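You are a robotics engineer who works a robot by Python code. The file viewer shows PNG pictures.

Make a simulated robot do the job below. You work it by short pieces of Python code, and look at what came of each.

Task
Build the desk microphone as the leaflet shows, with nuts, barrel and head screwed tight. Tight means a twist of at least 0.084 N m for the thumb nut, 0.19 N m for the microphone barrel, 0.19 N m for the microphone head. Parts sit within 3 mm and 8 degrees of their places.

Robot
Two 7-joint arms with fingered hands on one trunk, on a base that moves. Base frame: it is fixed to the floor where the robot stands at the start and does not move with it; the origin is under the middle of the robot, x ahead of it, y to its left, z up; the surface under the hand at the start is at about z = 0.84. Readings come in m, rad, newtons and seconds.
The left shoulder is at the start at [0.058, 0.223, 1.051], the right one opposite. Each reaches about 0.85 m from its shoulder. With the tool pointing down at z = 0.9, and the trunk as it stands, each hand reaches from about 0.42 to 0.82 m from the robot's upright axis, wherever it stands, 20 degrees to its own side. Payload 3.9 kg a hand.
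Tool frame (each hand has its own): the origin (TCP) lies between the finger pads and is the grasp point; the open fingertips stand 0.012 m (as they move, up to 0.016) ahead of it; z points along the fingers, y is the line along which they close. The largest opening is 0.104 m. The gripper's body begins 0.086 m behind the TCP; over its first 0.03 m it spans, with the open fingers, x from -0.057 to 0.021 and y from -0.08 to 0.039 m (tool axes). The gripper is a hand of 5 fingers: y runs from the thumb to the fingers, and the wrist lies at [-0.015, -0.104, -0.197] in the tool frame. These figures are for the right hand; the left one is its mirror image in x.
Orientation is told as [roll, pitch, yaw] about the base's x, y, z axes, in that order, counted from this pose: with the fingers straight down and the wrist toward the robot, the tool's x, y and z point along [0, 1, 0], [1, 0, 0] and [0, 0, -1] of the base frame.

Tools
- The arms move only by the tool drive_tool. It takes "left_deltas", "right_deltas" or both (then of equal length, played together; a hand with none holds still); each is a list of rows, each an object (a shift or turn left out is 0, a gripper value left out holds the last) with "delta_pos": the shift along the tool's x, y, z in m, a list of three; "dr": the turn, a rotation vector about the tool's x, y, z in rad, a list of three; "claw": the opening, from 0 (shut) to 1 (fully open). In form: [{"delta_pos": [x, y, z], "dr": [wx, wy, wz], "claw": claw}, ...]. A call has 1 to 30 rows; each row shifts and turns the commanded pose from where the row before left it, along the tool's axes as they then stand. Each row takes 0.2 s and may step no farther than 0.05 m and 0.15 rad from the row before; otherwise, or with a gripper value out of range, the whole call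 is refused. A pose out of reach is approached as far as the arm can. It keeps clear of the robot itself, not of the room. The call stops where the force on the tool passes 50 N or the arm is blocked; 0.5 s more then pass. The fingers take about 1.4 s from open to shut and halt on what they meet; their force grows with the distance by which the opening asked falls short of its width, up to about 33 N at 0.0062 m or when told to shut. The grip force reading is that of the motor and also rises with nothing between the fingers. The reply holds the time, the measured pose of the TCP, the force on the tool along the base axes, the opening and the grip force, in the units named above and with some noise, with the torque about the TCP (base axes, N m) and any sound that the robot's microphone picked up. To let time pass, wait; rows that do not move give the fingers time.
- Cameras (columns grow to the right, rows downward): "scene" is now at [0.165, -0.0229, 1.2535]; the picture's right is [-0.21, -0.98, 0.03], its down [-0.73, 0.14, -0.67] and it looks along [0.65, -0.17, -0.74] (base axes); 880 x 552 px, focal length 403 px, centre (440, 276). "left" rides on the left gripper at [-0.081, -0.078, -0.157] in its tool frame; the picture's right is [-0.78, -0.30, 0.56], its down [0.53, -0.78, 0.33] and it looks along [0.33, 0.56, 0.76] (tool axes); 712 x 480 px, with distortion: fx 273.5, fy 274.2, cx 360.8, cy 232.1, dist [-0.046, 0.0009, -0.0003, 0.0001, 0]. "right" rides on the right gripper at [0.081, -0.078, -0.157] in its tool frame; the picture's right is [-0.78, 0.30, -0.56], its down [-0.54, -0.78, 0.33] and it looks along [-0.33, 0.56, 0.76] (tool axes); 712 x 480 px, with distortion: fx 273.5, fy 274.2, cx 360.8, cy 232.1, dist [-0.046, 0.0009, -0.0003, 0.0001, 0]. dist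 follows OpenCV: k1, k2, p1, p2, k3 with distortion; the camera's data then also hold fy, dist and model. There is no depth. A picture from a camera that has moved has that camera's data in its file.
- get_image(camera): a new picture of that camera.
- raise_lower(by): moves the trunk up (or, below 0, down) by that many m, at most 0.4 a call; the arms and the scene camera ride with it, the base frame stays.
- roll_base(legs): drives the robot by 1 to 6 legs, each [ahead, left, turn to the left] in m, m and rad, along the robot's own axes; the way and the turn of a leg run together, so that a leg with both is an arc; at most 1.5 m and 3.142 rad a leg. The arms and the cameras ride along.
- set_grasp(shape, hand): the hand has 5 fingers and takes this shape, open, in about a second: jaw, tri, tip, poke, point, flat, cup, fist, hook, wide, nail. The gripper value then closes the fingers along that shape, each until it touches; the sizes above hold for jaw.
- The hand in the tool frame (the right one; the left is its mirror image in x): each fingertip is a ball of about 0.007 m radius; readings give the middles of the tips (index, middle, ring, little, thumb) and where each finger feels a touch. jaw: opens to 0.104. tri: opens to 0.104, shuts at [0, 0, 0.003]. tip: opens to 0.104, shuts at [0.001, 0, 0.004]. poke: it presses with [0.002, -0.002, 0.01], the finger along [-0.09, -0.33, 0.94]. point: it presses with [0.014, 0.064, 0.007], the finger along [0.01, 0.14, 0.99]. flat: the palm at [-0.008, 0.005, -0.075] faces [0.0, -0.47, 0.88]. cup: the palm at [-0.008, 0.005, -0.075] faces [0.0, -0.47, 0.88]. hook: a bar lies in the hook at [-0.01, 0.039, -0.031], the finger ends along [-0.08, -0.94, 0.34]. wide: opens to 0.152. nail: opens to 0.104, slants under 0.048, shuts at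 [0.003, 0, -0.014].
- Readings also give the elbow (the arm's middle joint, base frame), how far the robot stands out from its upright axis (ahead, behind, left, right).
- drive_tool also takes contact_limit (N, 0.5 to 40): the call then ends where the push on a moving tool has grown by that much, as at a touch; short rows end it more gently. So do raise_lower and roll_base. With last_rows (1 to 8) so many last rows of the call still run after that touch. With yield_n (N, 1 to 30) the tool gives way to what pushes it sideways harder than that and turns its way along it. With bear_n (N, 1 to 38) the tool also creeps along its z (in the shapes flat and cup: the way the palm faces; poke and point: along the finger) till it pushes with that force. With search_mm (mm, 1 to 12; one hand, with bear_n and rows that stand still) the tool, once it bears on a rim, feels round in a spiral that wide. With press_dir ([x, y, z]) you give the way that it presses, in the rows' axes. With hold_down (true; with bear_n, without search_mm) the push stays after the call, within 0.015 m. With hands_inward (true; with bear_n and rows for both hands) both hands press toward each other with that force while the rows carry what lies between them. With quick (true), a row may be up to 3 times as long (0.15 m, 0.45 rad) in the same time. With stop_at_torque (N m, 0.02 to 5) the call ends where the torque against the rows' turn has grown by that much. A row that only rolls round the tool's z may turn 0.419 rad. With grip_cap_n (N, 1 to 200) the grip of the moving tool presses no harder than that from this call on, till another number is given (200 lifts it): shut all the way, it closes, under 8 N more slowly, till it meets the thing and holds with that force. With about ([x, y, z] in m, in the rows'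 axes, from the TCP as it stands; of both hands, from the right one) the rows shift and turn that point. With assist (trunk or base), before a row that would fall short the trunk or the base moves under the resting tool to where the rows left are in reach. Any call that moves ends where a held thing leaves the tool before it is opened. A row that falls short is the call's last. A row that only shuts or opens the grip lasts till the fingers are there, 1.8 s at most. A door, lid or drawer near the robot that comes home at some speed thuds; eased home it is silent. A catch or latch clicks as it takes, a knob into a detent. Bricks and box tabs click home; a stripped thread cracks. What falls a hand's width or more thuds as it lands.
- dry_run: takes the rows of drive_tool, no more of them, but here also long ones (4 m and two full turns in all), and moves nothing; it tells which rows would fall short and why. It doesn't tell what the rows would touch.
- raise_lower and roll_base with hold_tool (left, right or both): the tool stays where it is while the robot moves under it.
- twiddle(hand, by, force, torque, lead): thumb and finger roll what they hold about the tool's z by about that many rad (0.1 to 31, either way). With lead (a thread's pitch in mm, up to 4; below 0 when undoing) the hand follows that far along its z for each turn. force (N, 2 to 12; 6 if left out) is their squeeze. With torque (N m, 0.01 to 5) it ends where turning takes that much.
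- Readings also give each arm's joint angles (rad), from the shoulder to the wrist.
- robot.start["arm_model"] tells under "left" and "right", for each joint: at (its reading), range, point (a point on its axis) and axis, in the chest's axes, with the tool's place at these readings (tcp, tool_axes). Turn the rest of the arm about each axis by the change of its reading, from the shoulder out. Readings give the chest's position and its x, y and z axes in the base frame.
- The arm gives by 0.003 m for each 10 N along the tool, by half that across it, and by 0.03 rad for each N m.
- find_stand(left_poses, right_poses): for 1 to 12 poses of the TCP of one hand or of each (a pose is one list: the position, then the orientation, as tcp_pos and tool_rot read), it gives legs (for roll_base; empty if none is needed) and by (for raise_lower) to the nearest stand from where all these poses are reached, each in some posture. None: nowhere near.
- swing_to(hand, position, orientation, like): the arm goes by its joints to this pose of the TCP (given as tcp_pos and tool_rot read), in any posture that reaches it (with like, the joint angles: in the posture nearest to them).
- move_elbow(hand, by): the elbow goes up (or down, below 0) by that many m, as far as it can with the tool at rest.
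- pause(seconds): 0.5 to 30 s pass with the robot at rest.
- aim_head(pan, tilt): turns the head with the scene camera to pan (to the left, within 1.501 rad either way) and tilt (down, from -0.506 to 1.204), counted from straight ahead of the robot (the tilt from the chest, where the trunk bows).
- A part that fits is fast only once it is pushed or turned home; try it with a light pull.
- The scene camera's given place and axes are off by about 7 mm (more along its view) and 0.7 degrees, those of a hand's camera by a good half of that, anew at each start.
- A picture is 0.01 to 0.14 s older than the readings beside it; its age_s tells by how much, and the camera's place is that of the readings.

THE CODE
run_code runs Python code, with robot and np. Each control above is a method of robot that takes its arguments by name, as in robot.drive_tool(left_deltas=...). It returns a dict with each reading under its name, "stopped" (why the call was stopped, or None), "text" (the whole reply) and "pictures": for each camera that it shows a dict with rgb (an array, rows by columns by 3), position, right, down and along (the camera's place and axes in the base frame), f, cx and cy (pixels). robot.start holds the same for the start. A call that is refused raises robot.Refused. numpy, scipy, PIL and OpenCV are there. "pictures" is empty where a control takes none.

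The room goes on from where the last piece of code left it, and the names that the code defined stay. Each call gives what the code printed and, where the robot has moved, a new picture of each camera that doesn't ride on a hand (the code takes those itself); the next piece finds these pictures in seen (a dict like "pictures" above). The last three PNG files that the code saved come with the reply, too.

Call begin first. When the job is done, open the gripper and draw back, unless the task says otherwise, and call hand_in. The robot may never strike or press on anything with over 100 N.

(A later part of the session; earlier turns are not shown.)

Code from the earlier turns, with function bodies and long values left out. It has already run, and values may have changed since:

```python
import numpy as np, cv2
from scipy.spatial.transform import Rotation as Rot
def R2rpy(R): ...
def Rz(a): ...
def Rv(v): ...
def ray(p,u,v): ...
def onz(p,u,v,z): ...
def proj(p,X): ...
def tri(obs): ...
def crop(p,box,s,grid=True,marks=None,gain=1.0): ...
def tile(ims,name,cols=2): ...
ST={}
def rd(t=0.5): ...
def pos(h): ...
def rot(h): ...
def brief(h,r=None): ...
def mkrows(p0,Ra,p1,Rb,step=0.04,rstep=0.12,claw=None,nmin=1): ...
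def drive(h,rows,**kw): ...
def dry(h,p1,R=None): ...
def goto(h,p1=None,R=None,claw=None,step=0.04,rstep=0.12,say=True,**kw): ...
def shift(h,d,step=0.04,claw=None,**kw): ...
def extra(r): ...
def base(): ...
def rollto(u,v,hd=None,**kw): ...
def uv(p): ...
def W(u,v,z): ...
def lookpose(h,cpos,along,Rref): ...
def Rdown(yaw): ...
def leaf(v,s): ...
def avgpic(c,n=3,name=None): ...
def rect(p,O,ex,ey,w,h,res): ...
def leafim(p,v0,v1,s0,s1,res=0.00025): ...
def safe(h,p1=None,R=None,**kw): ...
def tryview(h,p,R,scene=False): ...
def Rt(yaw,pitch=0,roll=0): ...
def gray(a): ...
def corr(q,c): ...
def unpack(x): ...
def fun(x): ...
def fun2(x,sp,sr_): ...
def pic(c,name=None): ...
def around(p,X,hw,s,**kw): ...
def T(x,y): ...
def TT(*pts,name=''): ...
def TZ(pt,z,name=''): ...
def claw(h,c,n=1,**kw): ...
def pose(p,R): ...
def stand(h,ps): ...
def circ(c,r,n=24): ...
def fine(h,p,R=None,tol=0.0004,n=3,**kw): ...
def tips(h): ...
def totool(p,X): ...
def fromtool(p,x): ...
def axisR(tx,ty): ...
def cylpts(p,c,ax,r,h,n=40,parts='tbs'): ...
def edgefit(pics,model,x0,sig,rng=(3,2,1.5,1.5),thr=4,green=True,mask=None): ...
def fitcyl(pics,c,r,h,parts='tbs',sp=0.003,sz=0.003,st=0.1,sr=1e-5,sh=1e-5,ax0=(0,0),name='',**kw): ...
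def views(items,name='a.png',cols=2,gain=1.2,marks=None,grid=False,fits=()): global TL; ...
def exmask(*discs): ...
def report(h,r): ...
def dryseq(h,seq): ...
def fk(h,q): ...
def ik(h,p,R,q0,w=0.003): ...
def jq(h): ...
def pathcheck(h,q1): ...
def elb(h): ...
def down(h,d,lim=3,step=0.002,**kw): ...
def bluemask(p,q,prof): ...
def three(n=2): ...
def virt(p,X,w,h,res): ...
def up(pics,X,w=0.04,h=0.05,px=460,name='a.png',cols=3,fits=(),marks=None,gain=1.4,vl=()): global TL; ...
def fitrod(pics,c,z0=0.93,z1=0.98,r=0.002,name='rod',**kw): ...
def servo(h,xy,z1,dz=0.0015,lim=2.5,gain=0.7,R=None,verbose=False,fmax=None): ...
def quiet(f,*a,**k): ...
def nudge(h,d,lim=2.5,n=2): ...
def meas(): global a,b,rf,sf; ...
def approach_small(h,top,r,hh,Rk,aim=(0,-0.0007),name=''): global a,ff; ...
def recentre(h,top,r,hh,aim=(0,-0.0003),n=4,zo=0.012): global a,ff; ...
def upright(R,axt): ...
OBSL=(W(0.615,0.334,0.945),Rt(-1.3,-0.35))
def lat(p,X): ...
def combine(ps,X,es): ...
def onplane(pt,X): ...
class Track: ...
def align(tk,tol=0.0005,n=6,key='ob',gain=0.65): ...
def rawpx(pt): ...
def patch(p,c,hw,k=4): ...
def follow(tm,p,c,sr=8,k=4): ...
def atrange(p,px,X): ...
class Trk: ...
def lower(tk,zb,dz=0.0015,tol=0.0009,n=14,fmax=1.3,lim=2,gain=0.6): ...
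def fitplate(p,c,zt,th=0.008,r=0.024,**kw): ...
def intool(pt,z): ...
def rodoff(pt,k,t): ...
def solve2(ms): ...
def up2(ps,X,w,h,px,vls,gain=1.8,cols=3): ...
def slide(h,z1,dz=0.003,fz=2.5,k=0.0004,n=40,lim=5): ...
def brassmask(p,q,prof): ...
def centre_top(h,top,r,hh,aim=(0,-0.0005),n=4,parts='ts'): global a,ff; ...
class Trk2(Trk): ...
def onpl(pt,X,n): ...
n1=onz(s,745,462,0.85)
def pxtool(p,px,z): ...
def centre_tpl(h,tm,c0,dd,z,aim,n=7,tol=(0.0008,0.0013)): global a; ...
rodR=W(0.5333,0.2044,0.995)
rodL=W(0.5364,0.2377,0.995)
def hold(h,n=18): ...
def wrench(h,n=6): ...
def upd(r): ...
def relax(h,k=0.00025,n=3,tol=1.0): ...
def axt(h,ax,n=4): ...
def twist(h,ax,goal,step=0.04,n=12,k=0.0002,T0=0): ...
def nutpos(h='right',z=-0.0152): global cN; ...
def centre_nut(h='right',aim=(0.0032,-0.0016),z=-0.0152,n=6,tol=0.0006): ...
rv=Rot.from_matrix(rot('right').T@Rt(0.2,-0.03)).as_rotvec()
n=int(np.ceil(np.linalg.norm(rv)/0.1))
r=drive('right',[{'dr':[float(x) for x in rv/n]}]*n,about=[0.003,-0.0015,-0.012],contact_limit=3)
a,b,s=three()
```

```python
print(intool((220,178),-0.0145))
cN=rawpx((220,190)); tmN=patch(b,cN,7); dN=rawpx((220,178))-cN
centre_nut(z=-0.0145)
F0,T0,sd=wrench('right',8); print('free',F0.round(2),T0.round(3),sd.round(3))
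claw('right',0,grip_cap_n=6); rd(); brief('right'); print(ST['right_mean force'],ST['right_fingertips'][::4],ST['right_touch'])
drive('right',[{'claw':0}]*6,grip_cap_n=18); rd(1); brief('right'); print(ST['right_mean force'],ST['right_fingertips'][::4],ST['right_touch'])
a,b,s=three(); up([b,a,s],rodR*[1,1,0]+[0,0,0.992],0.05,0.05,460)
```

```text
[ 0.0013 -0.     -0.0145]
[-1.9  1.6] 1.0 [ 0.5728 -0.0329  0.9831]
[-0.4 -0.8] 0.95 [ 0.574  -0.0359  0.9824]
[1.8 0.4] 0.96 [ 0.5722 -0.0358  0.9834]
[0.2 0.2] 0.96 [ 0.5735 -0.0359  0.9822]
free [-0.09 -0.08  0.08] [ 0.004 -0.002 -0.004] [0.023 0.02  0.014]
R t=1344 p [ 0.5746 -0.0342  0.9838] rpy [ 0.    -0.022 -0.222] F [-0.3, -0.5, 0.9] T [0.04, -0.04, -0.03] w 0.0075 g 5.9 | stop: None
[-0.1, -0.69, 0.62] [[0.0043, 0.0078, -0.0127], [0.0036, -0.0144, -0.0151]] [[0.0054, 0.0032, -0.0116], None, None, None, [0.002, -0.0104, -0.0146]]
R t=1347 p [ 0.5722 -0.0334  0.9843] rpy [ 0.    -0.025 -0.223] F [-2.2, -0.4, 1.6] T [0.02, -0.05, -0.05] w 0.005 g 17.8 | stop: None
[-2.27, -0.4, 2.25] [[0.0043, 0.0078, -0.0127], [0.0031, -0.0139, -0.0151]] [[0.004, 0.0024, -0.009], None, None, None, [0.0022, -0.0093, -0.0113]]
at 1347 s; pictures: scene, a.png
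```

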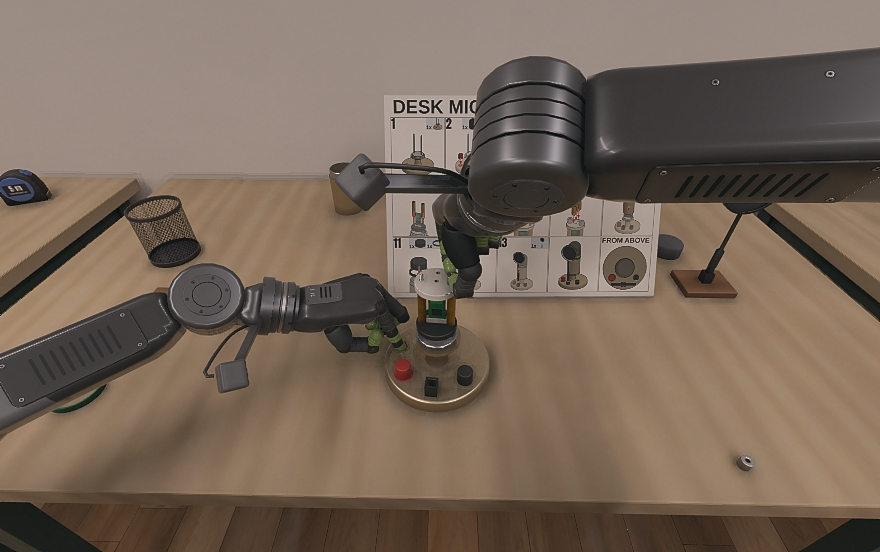

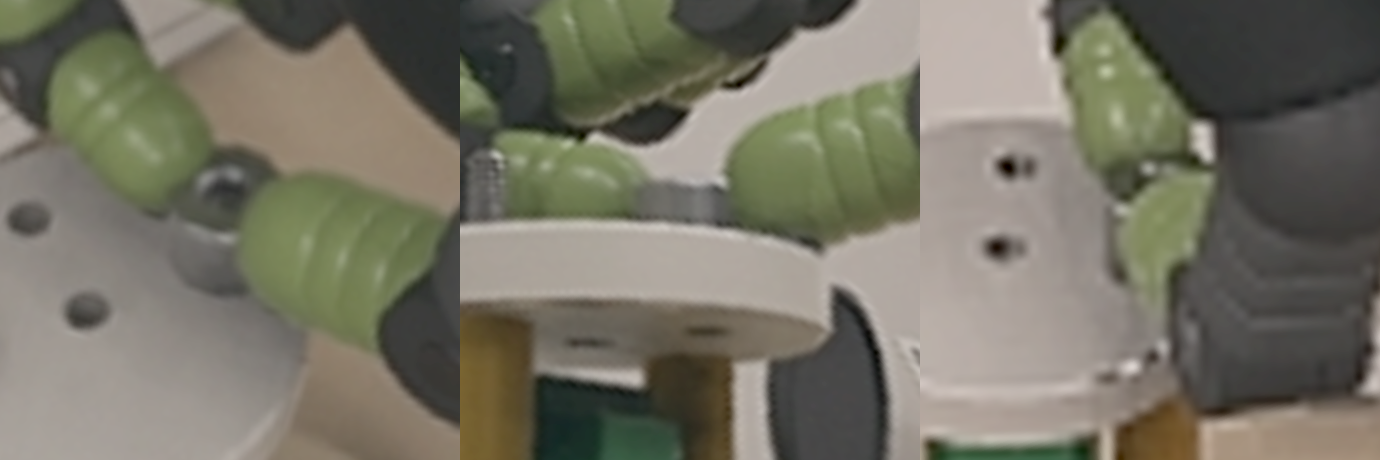

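```python
def twist(h,ax,goal,step=0.04,n=12,T0=0,fmax=7,na=3):
    for i in range(n):
        r=drive(h,[{'dr':[0,0,step/2]}]*2,about=[float(x) for x in ax])
        tq,F=axt(h,ax,na); tq-=T0
        print(i,'yaw %.3f tq %.3f'%(ST[h+'_tool_rot'][2],tq),(rot(h).T@F).round(1),'w',ST[h+'_grip_width'],'g',ST[h+'_finger_force'],'z',pos(h)[2],r['stopped'],[l for l in r['text'].split('\n') if 'heard' in l],[t for t in (ST[h+'_touch'] or []) if t])
        if tq>goal or r['stopped'] or np.linalg.norm(F)>fmax: return tq
twist('right',[0.0032,-0.0025,-0.012],0.125,step=0.1,n=12)
a,b,s=three(); up([b,a,s],rodR*[1,1,0]+[0,0,0.992],0.06,0.06,460)
```

```text
0 yaw -0.314 tq 0.034 [ 0.6 -1.4 -1.7] w 0.0047 g 18.0 z 0.9843 None [] [[0.0021, 0.003, -0.0086], [0.0022, -0.0091, -0.0113]]
1 yaw -0.416 tq 0.051 [ 0.6 -1.3 -1.6] w 0.0046 g 18.2 z 0.9843 None [] [[0.0007, 0.003, -0.0091], [0.0008, -0.0085, -0.0107]]
2 yaw -0.510 tq 0.122 [-1.7 -1.  -1.4] w 0.0046 g 18.2 z 0.9842 None [] [[0.0007, 0.0036, -0.0085], [0.0018, -0.009, -0.0121]]
3 yaw -0.613 tq 0.115 [-0.4 -1.1 -1.6] w 0.0051 g 17.9 z 0.9841 None [] [[0.0024, 0.0039, -0.0088], [0.0026, -0.0089, -0.0116]]
4 yaw -0.712 tq 0.121 [-2.7 -0.3 -1.8] w 0.0051 g 17.4 z 0.9848 None [] [[0.0022, 0.0031, -0.0076], [0.0031, -0.0089, -0.0125]]
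5 yaw -0.814 tq 0.124 [-1.7  1.9 -1.7] w 0.005 g 17.6 z 0.984 None [] [[0.0023, 0.0032, -0.0087], [0.0031, -0.0087, -0.0127]]
6 yaw -0.910 tq 0.133 [-2.9  0.2 -0.1] w 0.0049 g 18.2 z 0.9841 None [] [[0.0018, 0.0026, -0.0076], [0.0029, -0.0091, -0.0128]]
at 1362 s; pictures: scene, a.png
```

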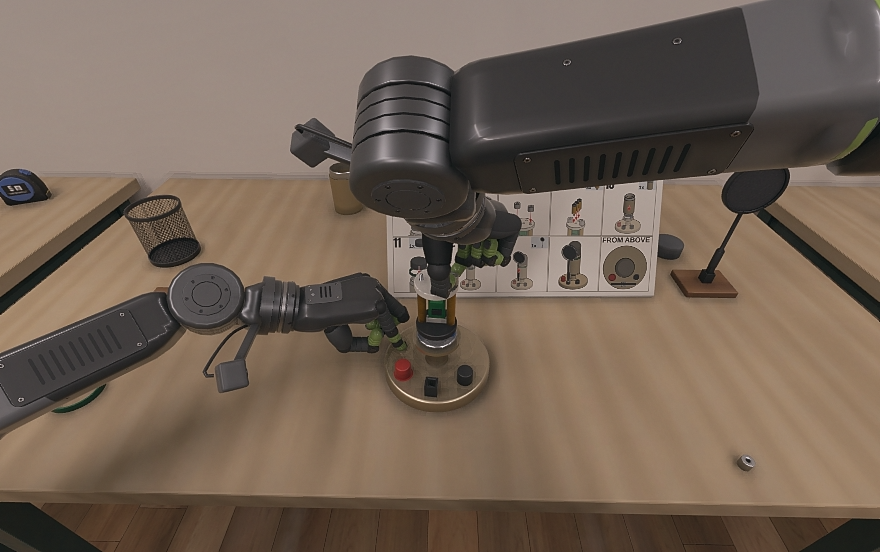

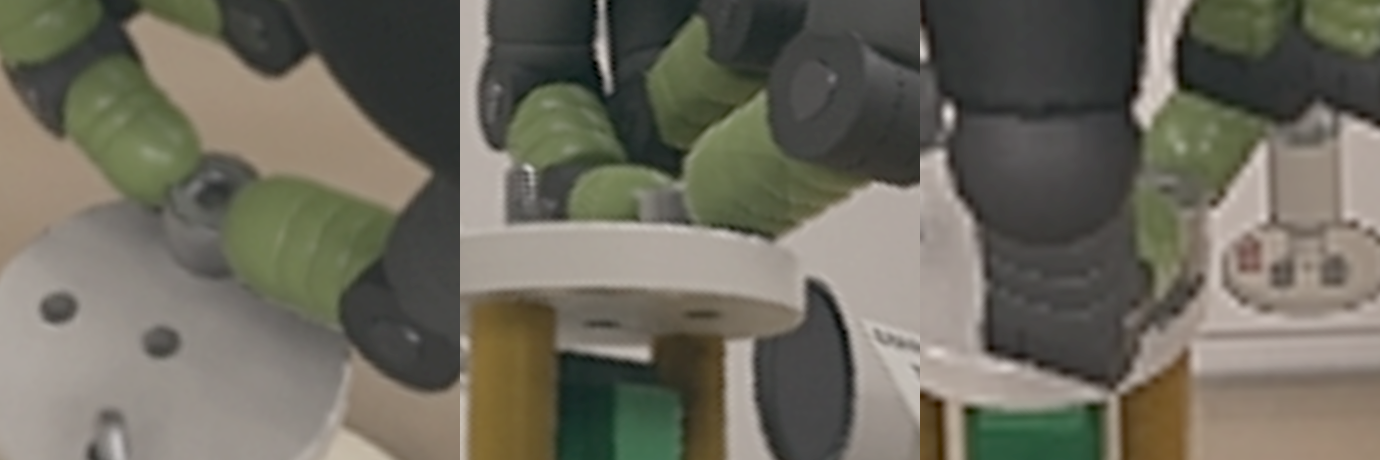

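```python
print(axt('right',[0.0026,-0.003,-0.012],10))
claw('right',0.28); rd(); print(ST['right_mean force'])
shift('right',[0,0,0.04],step=0.008); brief('right')
F0,T0,sd=wrench('right',6); print('free',F0.round(2),T0.round(3),sd.round(3))
a,b,s=three(); views([(s,W(0.54,0.22,0.93),(70,85),4),(a,W(0.54,0.22,0.95),(110,110),3)])
```

```text
(np.float64(0.1107996795581489), array([-1.974, -1.981,  0.176]))
[0.07, -0.19, -0.18]
R t=1371 p [ 0.5715 -0.0341  1.0242] rpy [ 0.02  -0.023 -0.913] F [-1.0, -0.5, -0.1] T [0.0, 0.0, 0.0] w 0.0302 g 0.1 | stop: None
free [-0.01 -0.03 -0.03] [-0.003 -0.008  0.022] [0.022 0.021 0.018]
at 1374 s; pictures: scene, a.png
```

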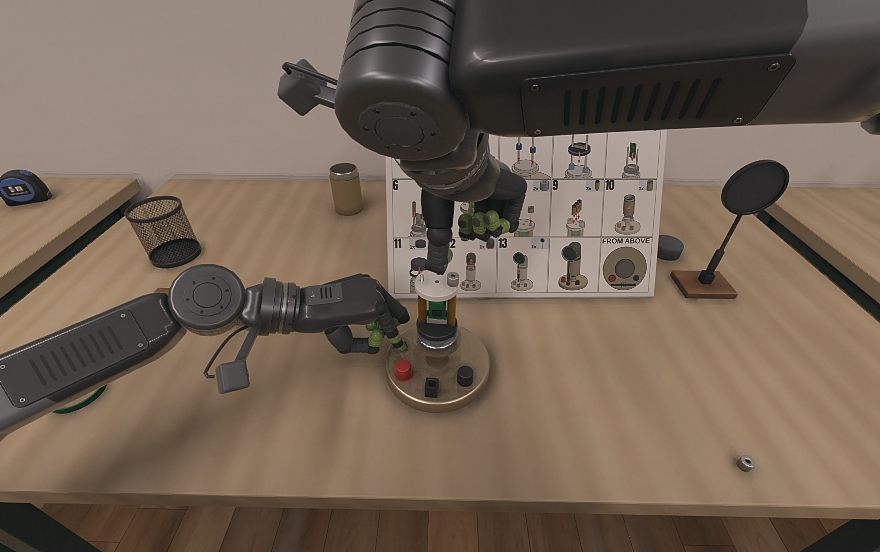

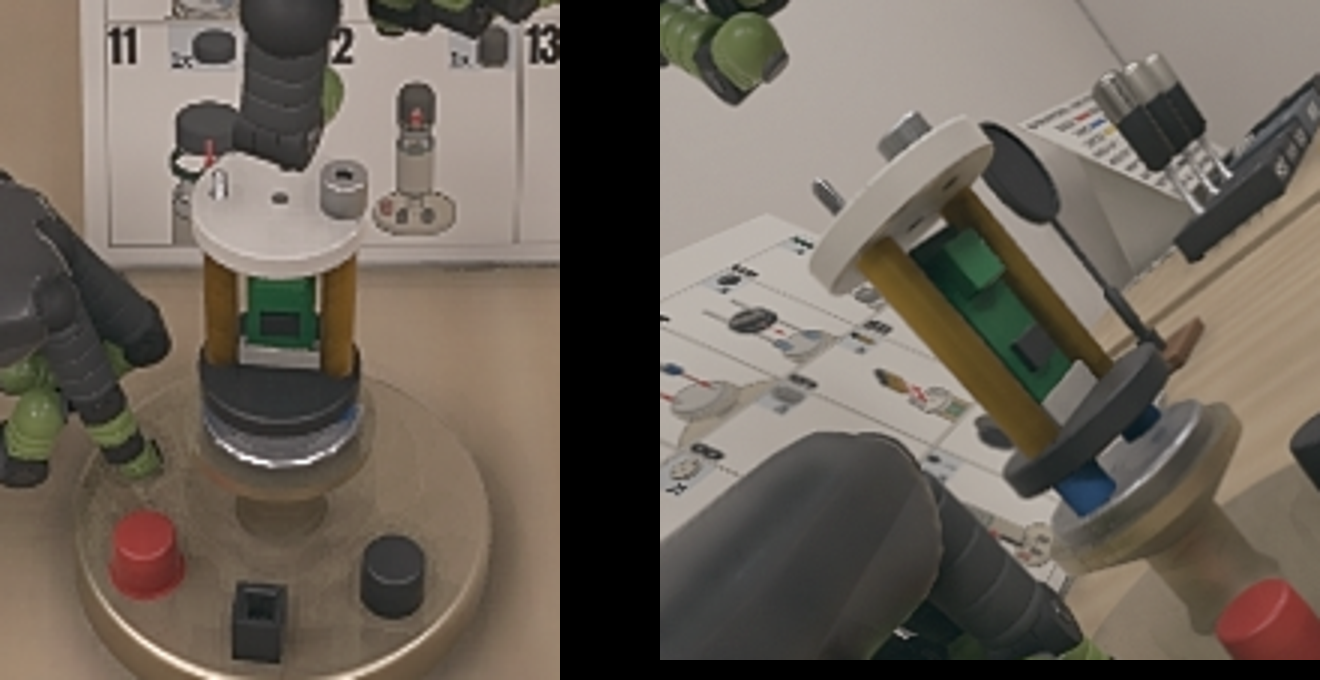

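```python
Rk=Rt(0.2,-0.025)
goto('right',np.array([0.5735,-0.0355,1.01]),Rk,say=False); claw('right',0.22)
goto('right',np.array([0.5735,-0.0355,0.9835]),Rk,step=0.004,contact_limit=2)
fine('right',np.array([0.5735,-0.0355,0.9825]),Rk)
centre_nut(z=-0.0152,aim=(0.0032,-0.0018))
F0,T0,sd=wrench('right',10); print('free',F0.round(2),T0.round(3),sd.round(3))
claw('right',0,grip_cap_n=6); rd(); brief('right'); print(ST['right_mean force'],ST['right_fingertips'][::4],ST['right_touch'])
a,b,s=three(); up([b,a,s],rodR*[1,1,0]+[0,0,0.992],0.05,0.05,460)
```

```text
R t=1379 p [ 0.5743 -0.0367  0.9829] rpy [ 0.002 -0.019 -0.216] F [0.1, -0.2, 0.1] T [-0.01, -0.03, 0.01] w 0.0233 g 0.1 | stop: None
R t=1382 p [ 0.5727 -0.0353  0.9825] rpy [-0.005 -0.027 -0.223] F [1.1, 0.4, 0.6] T [0.0, 0.0, -0.02] w 0.0233 g 0.1 | stop: None
[ 0.6 -0.2] 0.96 [ 0.5727 -0.0353  0.9825]
[-2.6  1.1] 0.96 [ 0.5727 -0.0339  0.9822]
[0.7 1.1] 0.95 [ 0.5729 -0.0368  0.9823]
[ 0.3 -0.8] 0.96 [ 0.5737 -0.0362  0.9816]
[ 0.2 -0.8] 0.96 [ 0.5737 -0.0362  0.9816]
[-0.8  1.3] 0.96 [ 0.5728 -0.0352  0.9816]
free [ 0.07  0.04 -0.08] [-0.008  0.006  0.009] [0.018 0.017 0.032]
R t=1397 p [ 0.5739 -0.0369  0.9824] rpy [-0.003 -0.027 -0.223] F [-0.4, -0.9, 0.4] T [0.0, -0.01, -0.02] w 0.0083 g 2.3 | stop: None
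[-0.32, -0.41, -0.2] [[0.0041, 0.0084, -0.0129], [0.0027, -0.0163, -0.0145]] [[0.0045, 0.0034, -0.0146], None, None, None, [0.0034, -0.0099, -0.0149]]
at 1397 s; pictures: scene, a.png
```

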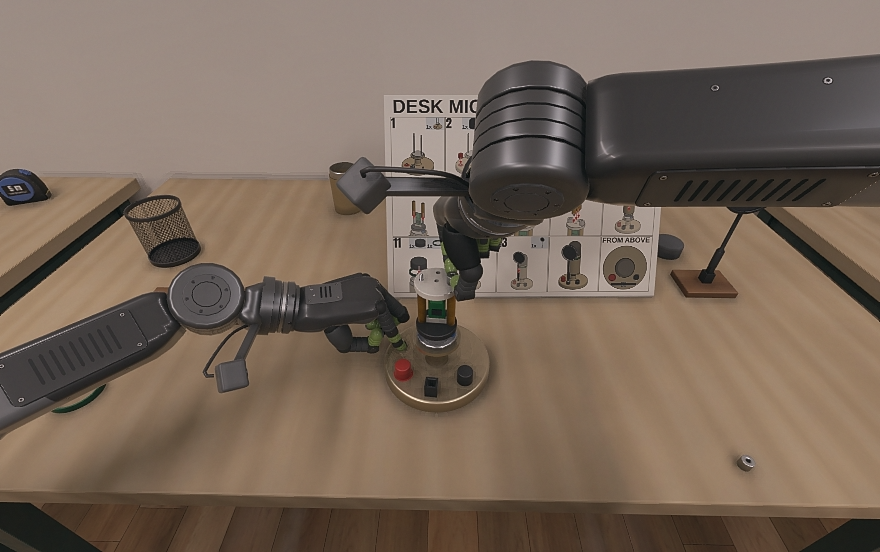

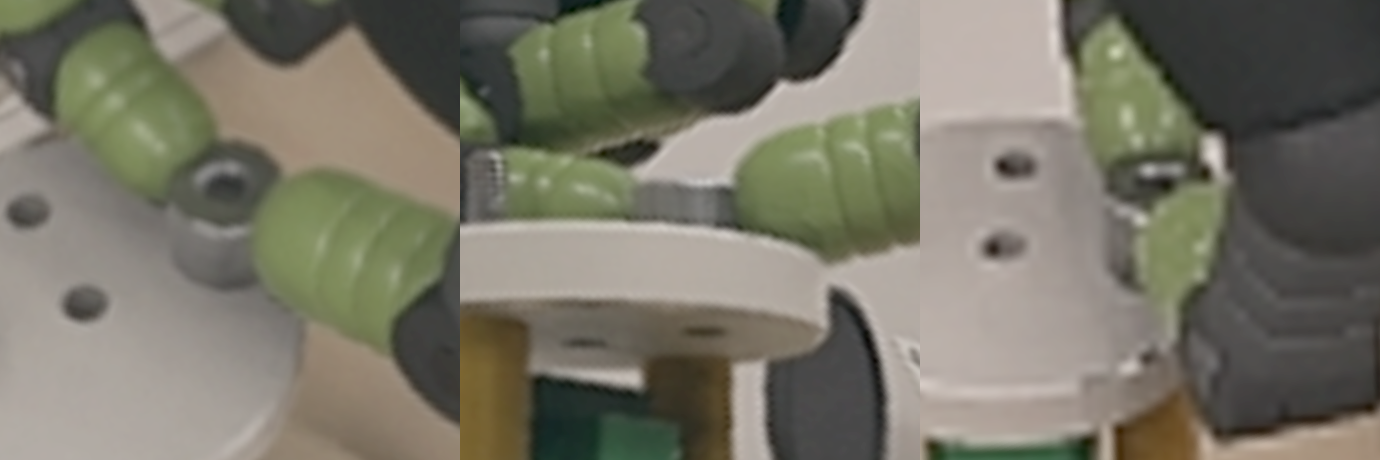

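```python
rd(1); print(ST['right_finger_force'])
drive('right',[{'claw':0}]*6,grip_cap_n=25); rd(1.5); brief('right'); print(ST['right_mean force'],ST['right_fingertips'][::4],ST['right_touch'])
if np.linalg.norm(ST['right_mean force'])<5 and ST['right_finger_force']>15:
    twist('right',[0.003,-0.003,-0.012],0.15,step=0.1,n=8,na=5)
a,b,s=three(); up([b,a,s],rodR*[1,1,0]+[0,0,0.992],0.06,0.06,460)
```

```text
2.9
R t=1401 p [ 0.5727 -0.036   0.9832] rpy [-0.003 -0.027 -0.223] F [-2.7, -1.5, 2.4] T [0.02, -0.01, 0.05] w 0.0046 g 25.7 | stop: None
[-2.28, -0.76, 2.22] [[0.0041, 0.0084, -0.0129], [0.0025, -0.0138, -0.0152]] [[0.0033, 0.0046, -0.0089], None, None, None, [0.0048, -0.0096, -0.0101]]
0 yaw -0.321 tq 0.070 [ 1.2 -1.9 -1.7] w 0.0041 g 24.3 z 0.9831 None [] [[0.0038, 0.0041, -0.0099], [0.0043, -0.009, -0.0096]]
1 yaw -0.422 tq 0.079 [ 0.7 -1.  -1.7] w 0.004 g 25.1 z 0.9835 None [] [[0.0047, 0.0039, -0.009], [0.0042, -0.009, -0.0093]]
2 yaw -0.516 tq 0.085 [-1.9 -1.5 -0.1] w 0.004 g 24.7 z 0.9835 None [] [[0.0045, 0.0037, -0.0078], [0.0043, -0.0089, -0.009]]
3 yaw -0.621 tq 0.104 [-4.1 -2.  -0.4] w 0.0035 g 24.4 z 0.9826 None [] [[0.0059, 0.0031, -0.0087], [0.0042, -0.0094, -0.0092]]
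4 yaw -0.717 tq 0.134 [-5.4 -1.6 -0.5] w 0.0036 g 24.8 z 0.9835 None [] [[0.0031, 0.0036, -0.0086], [0.0053, -0.009, -0.0098]]
5 yaw -0.821 tq 0.112 [-6.6 -2.1 -0.8] w 0.003 g 24.9 z 0.9834 None [] [[0.0049, 0.0031, -0.0091], [0.0054, -0.0086, -0.0105]]
at 1421 s; pictures: scene, a.png
```

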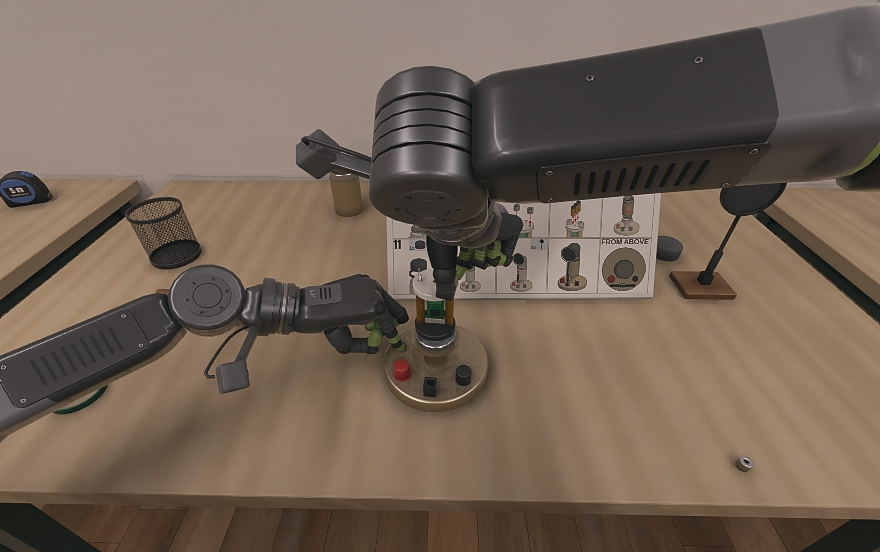

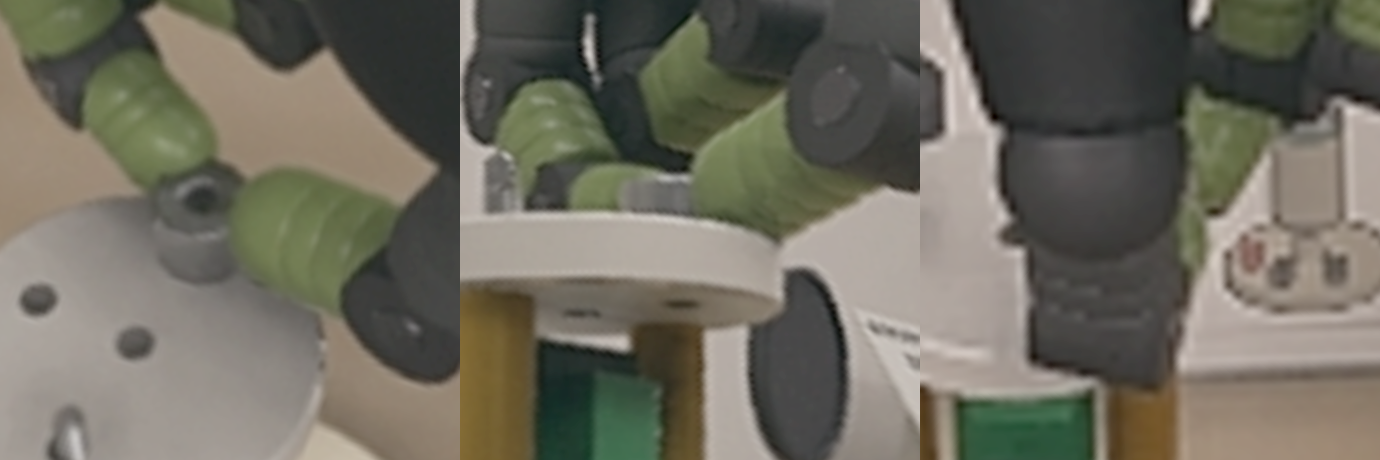

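```python
claw('right',0.28); rd(); print(ST['right_mean force'])
shift('right',[0,0,0.05],step=0.008); brief('right')
shift('left',[0,0,0.012],step=0.003); rd(); brief('left')
goto('right',W(0.50,0.08,1.04),Rt(0.2,0))
a,b,s=three(); views([(s,W(0.54,0.22,0.93),(70,85),4),(a,W(0.54,0.22,0.95),(110,110),3)])
print(uv(n1))
```

```text
[-0.18, 0.02, 0.11]
R t=1425 p [ 0.5704 -0.0378  1.0314] rpy [ 0.011 -0.02  -0.821] F [-0.5, -0.4, 0.3] T [0.0, 0.02, 0.01] w 0.0286 g 0.1 | stop: None
L t=1427 p [0.617  0.0255 0.8675] rpy [ 0.005 -0.551 -1.724] F [0.6, 0.6, 3.0] T [-0.04, 0.02, 0.02] w 0.0001 g 0.1 | stop: None
R t=1429 p [ 0.492  -0.1299  1.0428] rpy [ 0.003 -0.001 -0.219] F [-0.4, -0.6, -0.4] T [0.0, 0.01, -0.01] w 0.0286 g 0.1 | stop: None
[ 0.4089 -0.107   0.85  ]
at 1429 s; pictures: scene, a.png
```

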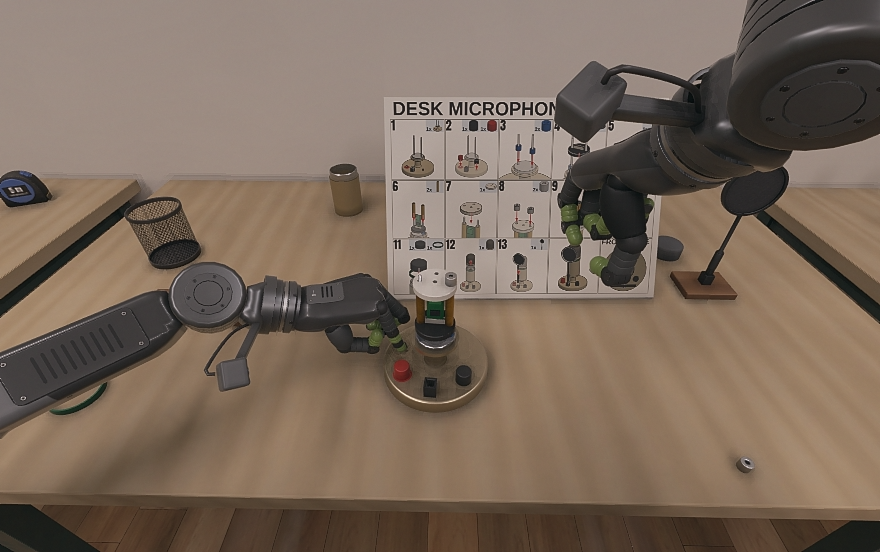

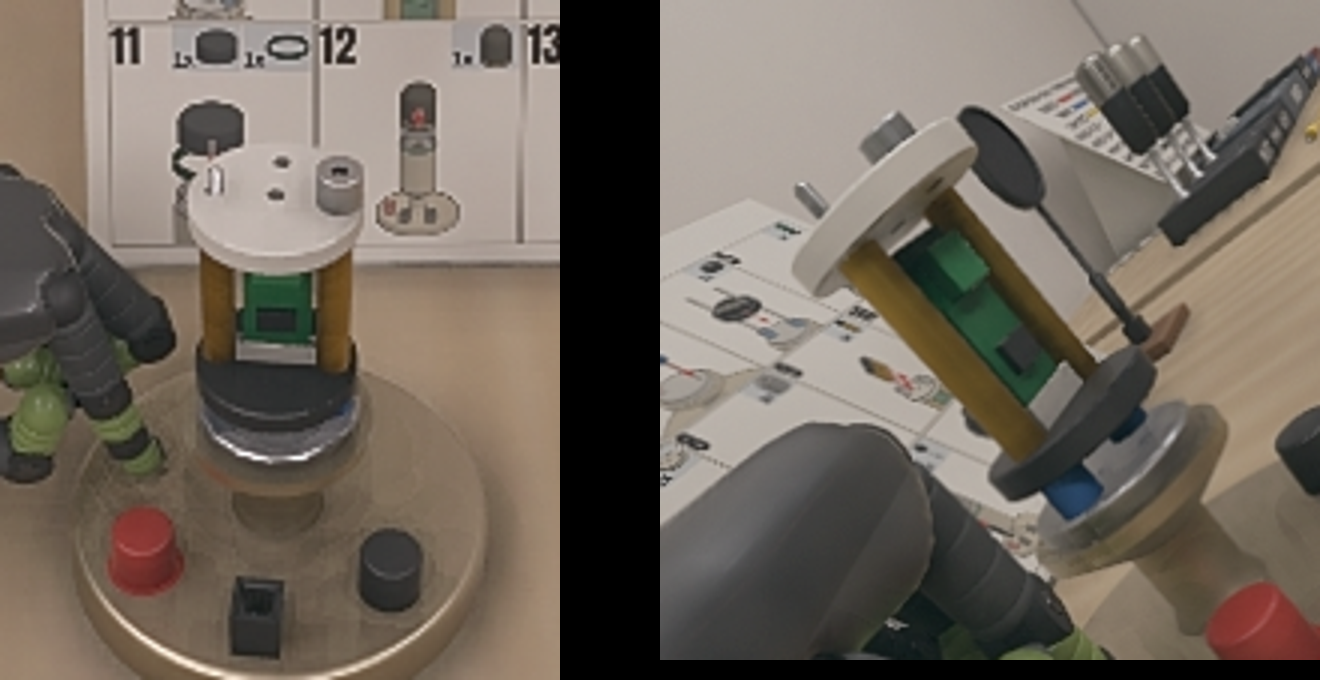

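```python
shift('left',[0,0,0.02],step=0.005)
goto('left',pos('left')+W(0.01,0.04,0.04),say=False)
print(OBSL)
safe('left',OBSL[0]+W(-0.008,0.004,0),OBSL[1])
Rn=Rt(0.0,0)
print(dryseq('right',[(n1+[0,0,0.08],Rn),(n1+[0,0,-0.016],Rn)]))
claw('right',0.23)
safe('right',n1+[0,0,0.03],Rn)
a,b,s=three(); up([b,s],n1,0.07,0.07,500)
```

```text
(array([0.6976, 0.0556, 0.945 ]), array([[ 0.9892, -0.1378, -0.0503],
       [-0.1467, -0.9292, -0.3392],
       [ 0.    ,  0.3429, -0.9394]]))
L t=1432 p [0.6903 0.0634 0.9452] rpy [-0.004 -0.35  -1.713] F [0.6, 0.1, -0.7] T [-0.02, 0.0, -0.02] w 0.0001 g 0.0 | stop: None
every row is in reach
R t=1436 p [ 0.3268 -0.2644  0.8791] rpy [-0.004 -0.006 -0.414] F [-0.3, 0.2, -0.4] T [-0.02, 0.02, -0.02] w 0.0245 g 0.0 | stop: None
at 1436 s; pictures: scene, a.png
```

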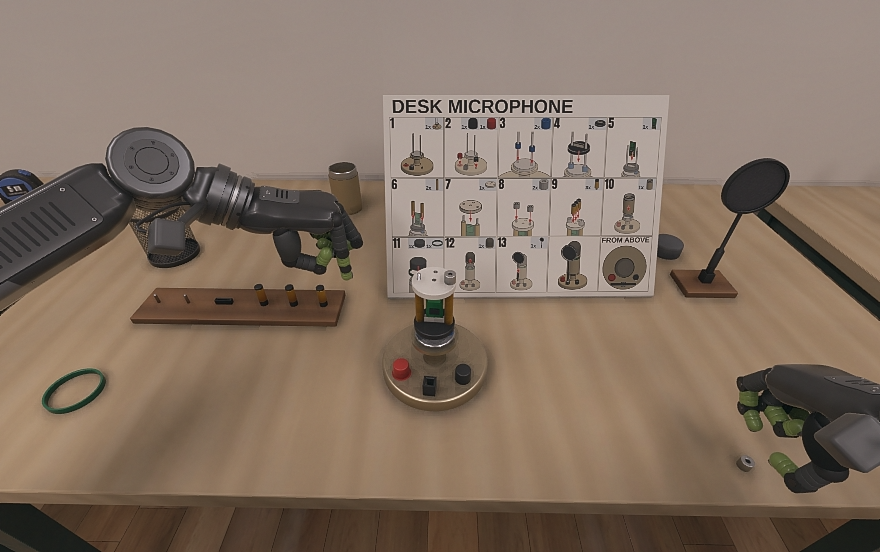

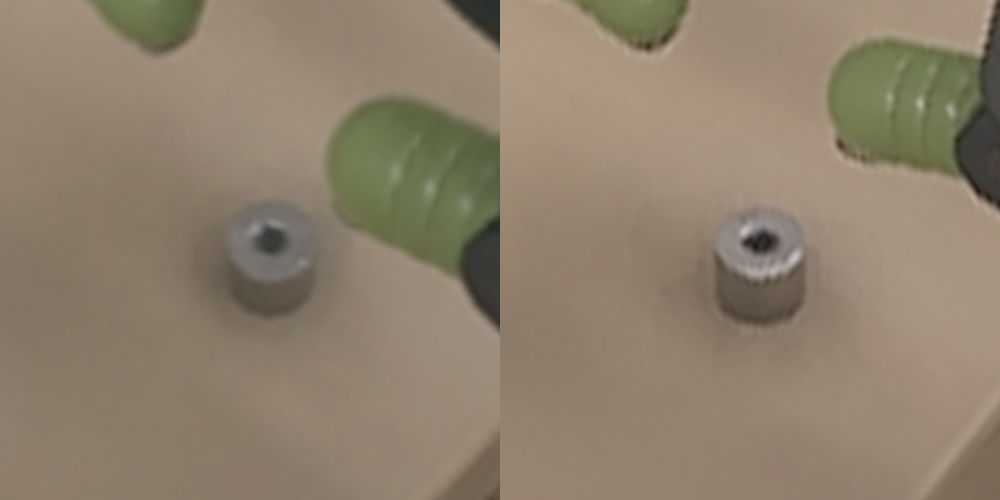

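```python
X=TZ((271,239),0.8505,name='nut'); print(totool(b,X))
n1=X
goto('right',np.r_[(n1-Rn@np.array([0.003,-0.001,0]))[:2],0.845],Rn,step=0.01)
r=down('right',0.02,lim=1.5,step=0.0015)
a,b,s=three(); up([b,s],n1,0.05,0.05,500); print(ST['right_mean force'])
```

```text
nut [ 0.4079 -0.1102  0.8505]
[-0.0011  0.0018  0.0286]
R t=1437 p [ 0.3267 -0.2715  0.8464] rpy [ 0.003  0.004 -0.417] F [0.2, 0.2, 0.1] T [-0.04, 0.01, 0.0] w 0.0245 g 0.0 | stop: None
down: [ 0.4106 -0.1108  0.8325] F [-0.9 -0.4  2.9] w 0.0237 stop: stopped in row 11 (right hand): the force on the tool change []
[-0.97, -0.03, 2.87]
at 1441 s; pictures: scene, a.png
```

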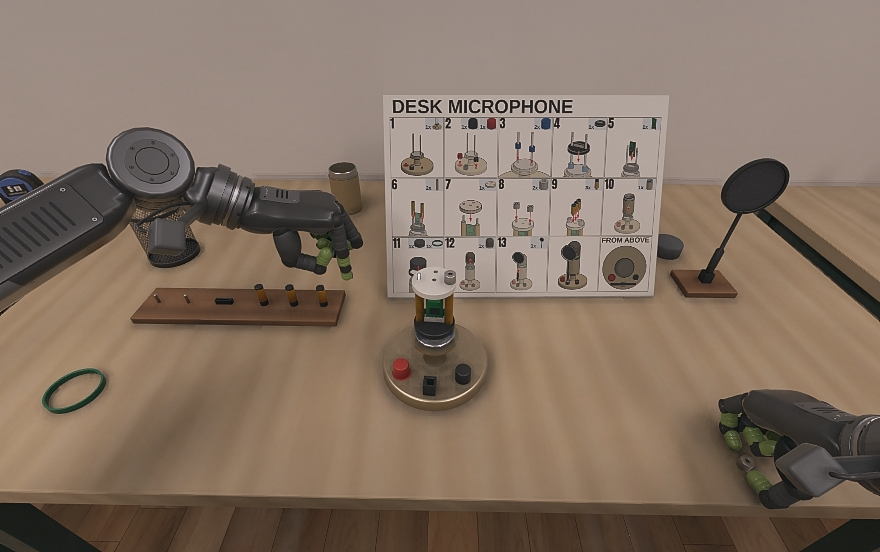

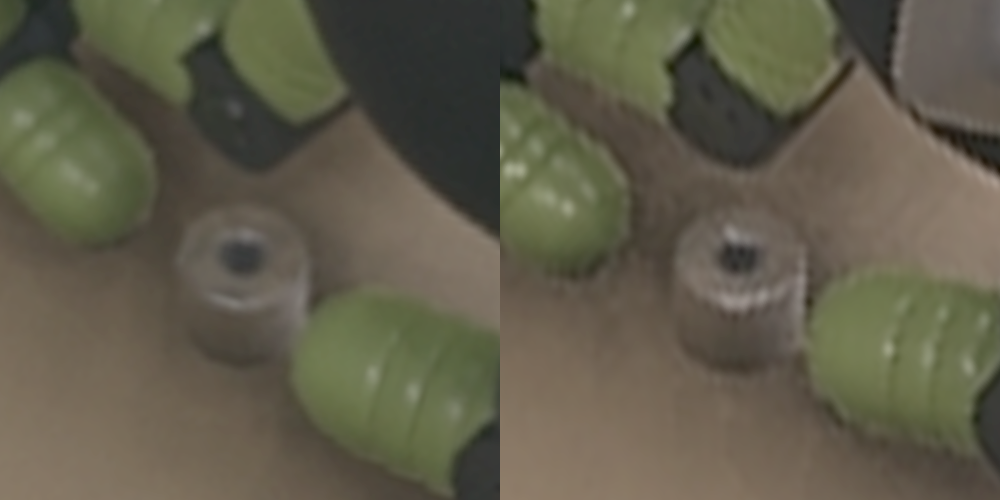

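```python
print(intool((242,255),-0.0170), TT((242,255),(738,256)))
cT=rawpx((242,265)); tmT=patch(b,cT,8); dT=rawpx((242,255))-cT
centre_tpl('right',tmT,cT,dT,-0.017,(0.003,-0.0008))
a,b,s=three(); up([b,s],n1,0.05,0.05,500); print(ST['right_mean force'],pos('right'))
```

```text
[ 0.4095 -0.1105  0.8483] [0.0002, 0.0002]
[ 0.0011 -0.0019 -0.017 ] [ 0.3294 -0.2672  0.8483]
 in tool [  1.1  -1.9 -17. ] 1.0 Fz 2.87
 in tool [  0.4  -1.9 -17. ] 0.95 Fz 1.56
 in tool [  4.3  -3.7 -17. ] 0.91 Fz 2.24
 in tool [  3.5   2.8 -17. ] 0.88 Fz 2.71
 in tool [  3.1  -2.8 -17. ] 0.91 Fz 2.09
 in tool [  2.9  -0.3 -17. ] 0.88 Fz 0.64
[0.1, 0.14, 0.64] [ 0.3267 -0.2687  0.8343]
at 1447 s; pictures: scene, a.png
```

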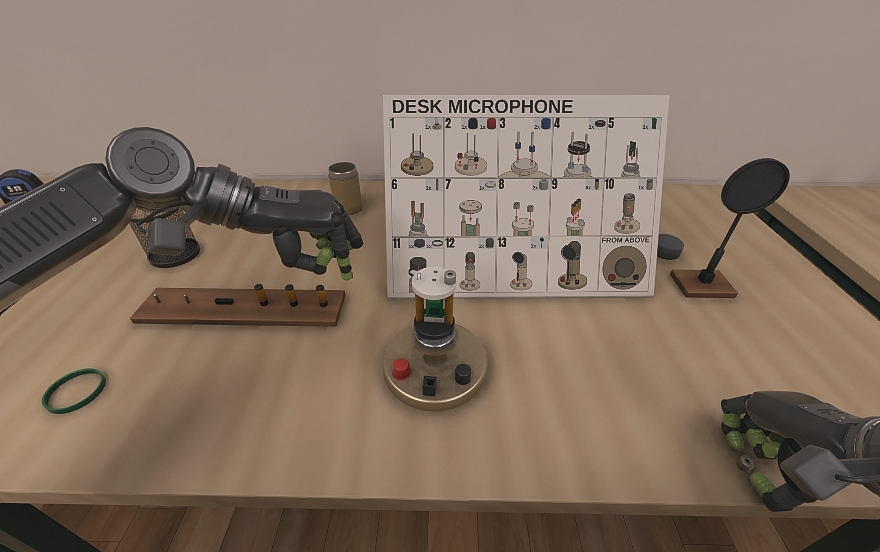

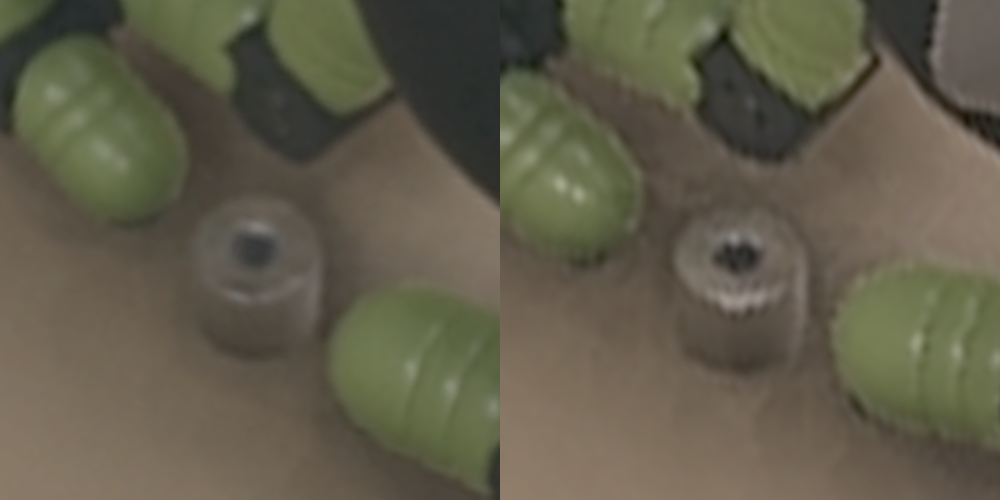

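```python
r=drive('right',[{}]*3,bear_n=2)
r=drive('right',[{'claw':0}]+[{}]*3,bear_n=2,grip_cap_n=6); report('right',r)
rd(1); brief('right'); print(ST['right_touch'])
shift('right',[0,0,0.024],step=0.004); rd(); brief('right'); print(ST['right_touch'],ST['right_fingertips'][::4])
a,b,s=three(); up([b,s],pos('right')+[0,0,0.01],0.05,0.05,500)
```

```text
None []
at [ 0.4083 -0.1119  0.8327] rpy [ 0.003  0.004 -0.417] F [-0.2  0.2  0.5] w 0.0083 g 5.6
R t=1451 p [ 0.3279 -0.2681  0.8327] rpy [ 0.003  0.004 -0.417] F [-0.8, 0.3, 1.3] T [0.01, -0.02, 0.01] w 0.0083 g 6.0 | stop: None
[[0.0032, 0.0053, -0.0121], None, None, None, [0.0021, -0.0065, -0.0152]]
R t=1453 p [ 0.3279 -0.2671  0.8561] rpy [ 0.003  0.004 -0.417] F [-0.4, 0.1, 0.4] T [0.0, 0.01, 0.05] w 0.0082 g 6.2 | stop: None
[[0.0035, 0.0059, -0.0134], None, None, None, [0.0027, -0.007, -0.0144]] [[0.0034, 0.0098, -0.0135], [0.0023, -0.0135, -0.0144]]
at 1453 s; pictures: scene, a.png
```

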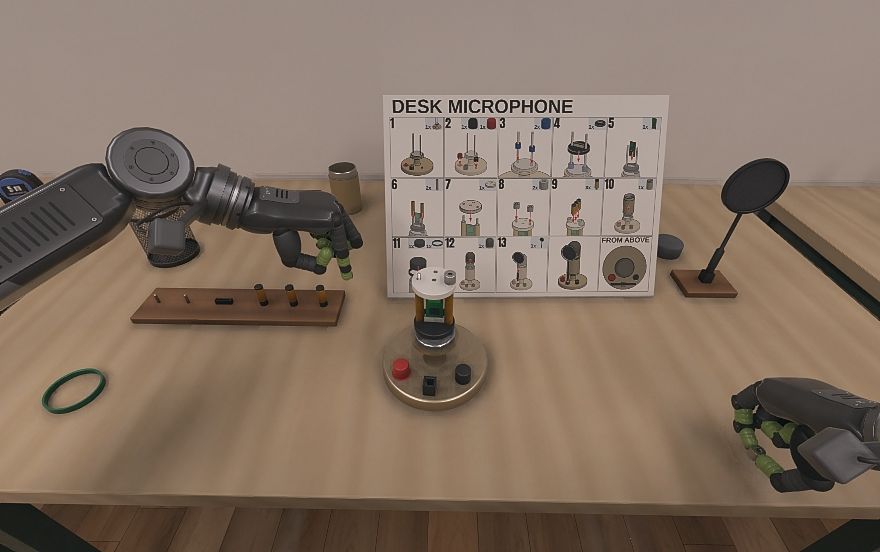

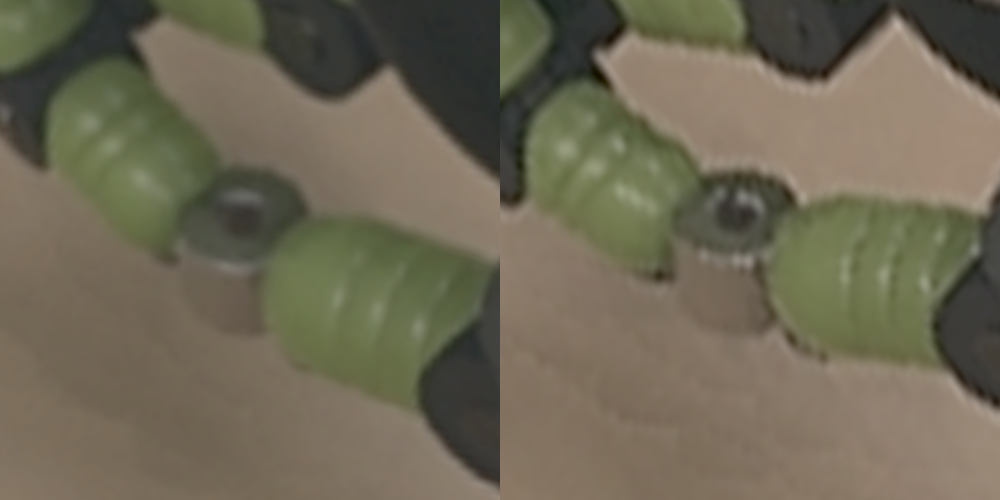

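```python
goto('right',W(0.43,-0.05,1.02),Rt(0.1,0),step=0.025,say=False)
Rk=Rt(0.2,-0.02)
P1=np.r_[(rodL-Rk@np.array([0.003,-0.0008,0]))[:2],1.02]
goto('right',P1,Rk,step=0.025)
goto('right',P1+[0,0,-0.019],Rk,step=0.005,contact_limit=2)
a,b,s=three(); up([b,a,s],rodL*[1,1,0]+[0,0,1.0],0.042,0.05,460)
```

```text
R t=1456 p [ 0.3698 -0.2216  1.0226] rpy [ 0.002 -0.005 -0.316] F [0.3, -0.3, 0.0] T [0.01, 0.03, -0.03] w 0.0084 g 5.9 | stop: None
  off by 0.0041 m 0.006 rad
R t=1458 p [ 0.591  -0.0052  1.0154] rpy [-0.005 -0.019 -0.226] F [-0.1, -0.5, -0.2] T [-0.01, 0.02, 0.01] w 0.0084 g 6.0 | stop: None
  off by 0.0064 m 0.010 rad
R t=1460 p [ 0.5837 -0.0034  1.0034] rpy [-0.002 -0.017 -0.218] F [0.6, -0.2, -0.3] T [0.0, -0.05, -0.04] w 0.0084 g 6.3 | stop: None
at 1460 s; pictures: scene, a.png
```

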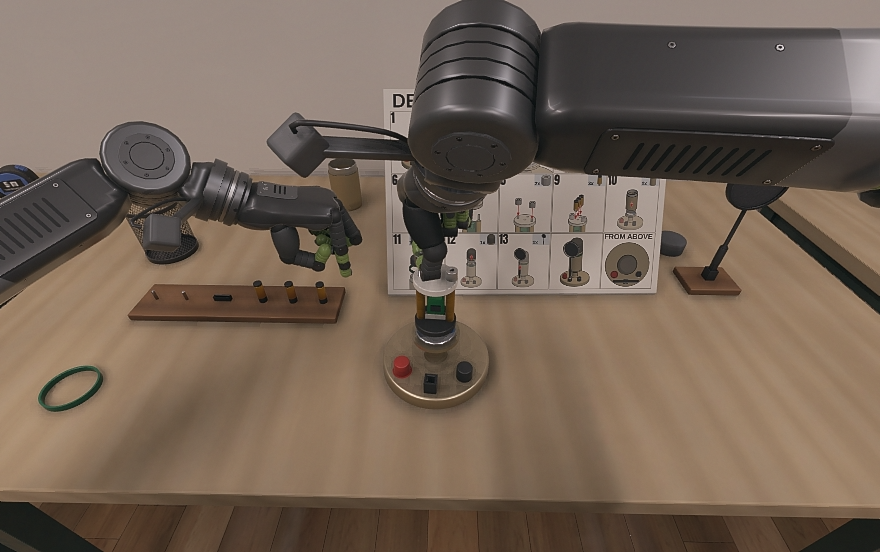

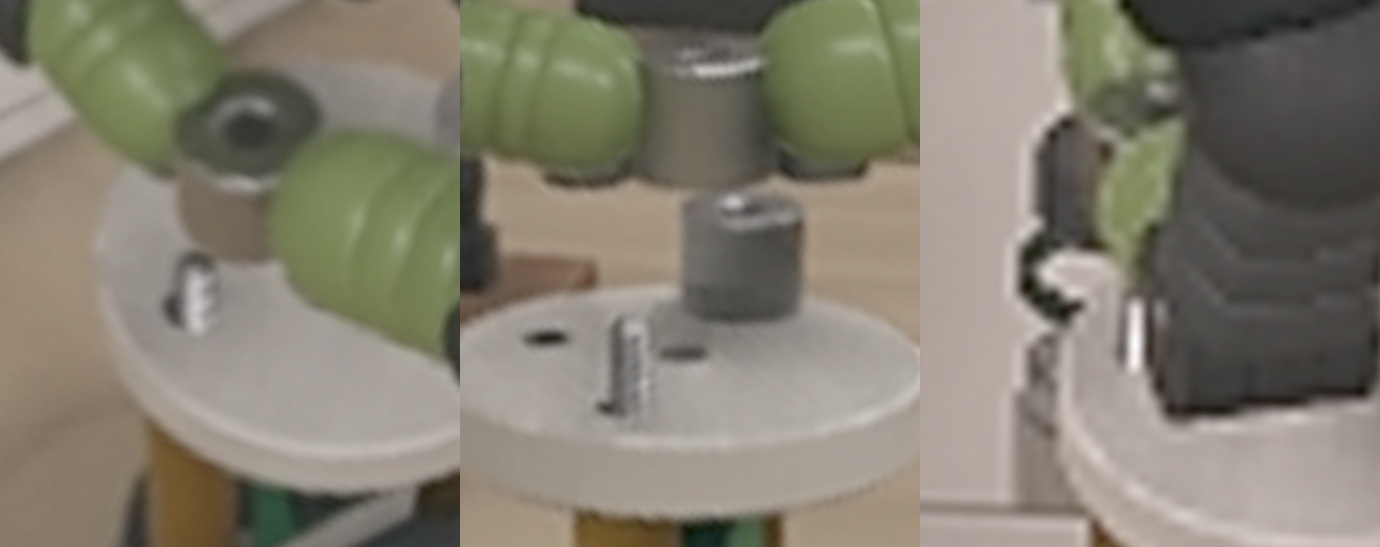

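```python
rodL=TT((197,262),(632,322),name='rodL')
tk=Trk2('right',[(b,rawpx((243,150)),6,rawpx((238,205))),(a,rawpx((700,115)),7,rawpx((701,175)))],rodL)
tk.settargets([(b,rawpx((170,330)),8,rawpx((196,322))),(a,rawpx((620,420)),8,rawpx((629,405)))])
tk.meas(); align(tk,0.0006,7); tk.show()
```

```text
rodL [0.5421 0.2376 0.995 ] [0.0001, 0.0001]
off [-6.8 -0.5] zb 1.0090 [1.0, 1.0] tcp [ 534.8  233.8 1003.4] F [ 0.   0.1 -0.5] w 0.0084
off [-1.3  0.7] zb 1.0085 [0.96, 0.93] tcp [ 539.9  235.5 1003.4] F [-0.  -0.2  0.2] w 0.0084
off [-1.3  0.3] zb 1.0090 [0.99, 0.93] tcp [ 540.3  234.7 1003.9] F [0.1 0.1 0.1] w 0.0077
off [-0.1 -0.8] zb 1.0086 [0.99, 0.94] tcp [ 542.1  234.4 1004.1] F [-0.4  0.1 -0.1] w 0.0076
off [-0.5  0.4] zb 1.0083 [0.98, 0.89] tcp [ 541.7  235.4 1003. ] F [-0.  -0.1  0. ] w 0.0075
off [-0.5  0.4] zb 1.0083 [0.98, 0.92] tcp [ 541.7  235.4 1003. ] F [-0.6 -0.2  0.1] w 0.0075
off [0.6 0.4] zb 1.0082 [0.98, 0.9] tcp [ 543.7  234.7 1003.4] F [ 0.3  0.  -0.6] w 0.0075
off [ 0.9 -0.7] zb 1.0081 [0.98, 0.94] tcp [ 544.2  233.4 1002.9] F [-0.2  0.2  0. ] w 0.0075
at 1470 s; pictures: scene, a.png
```

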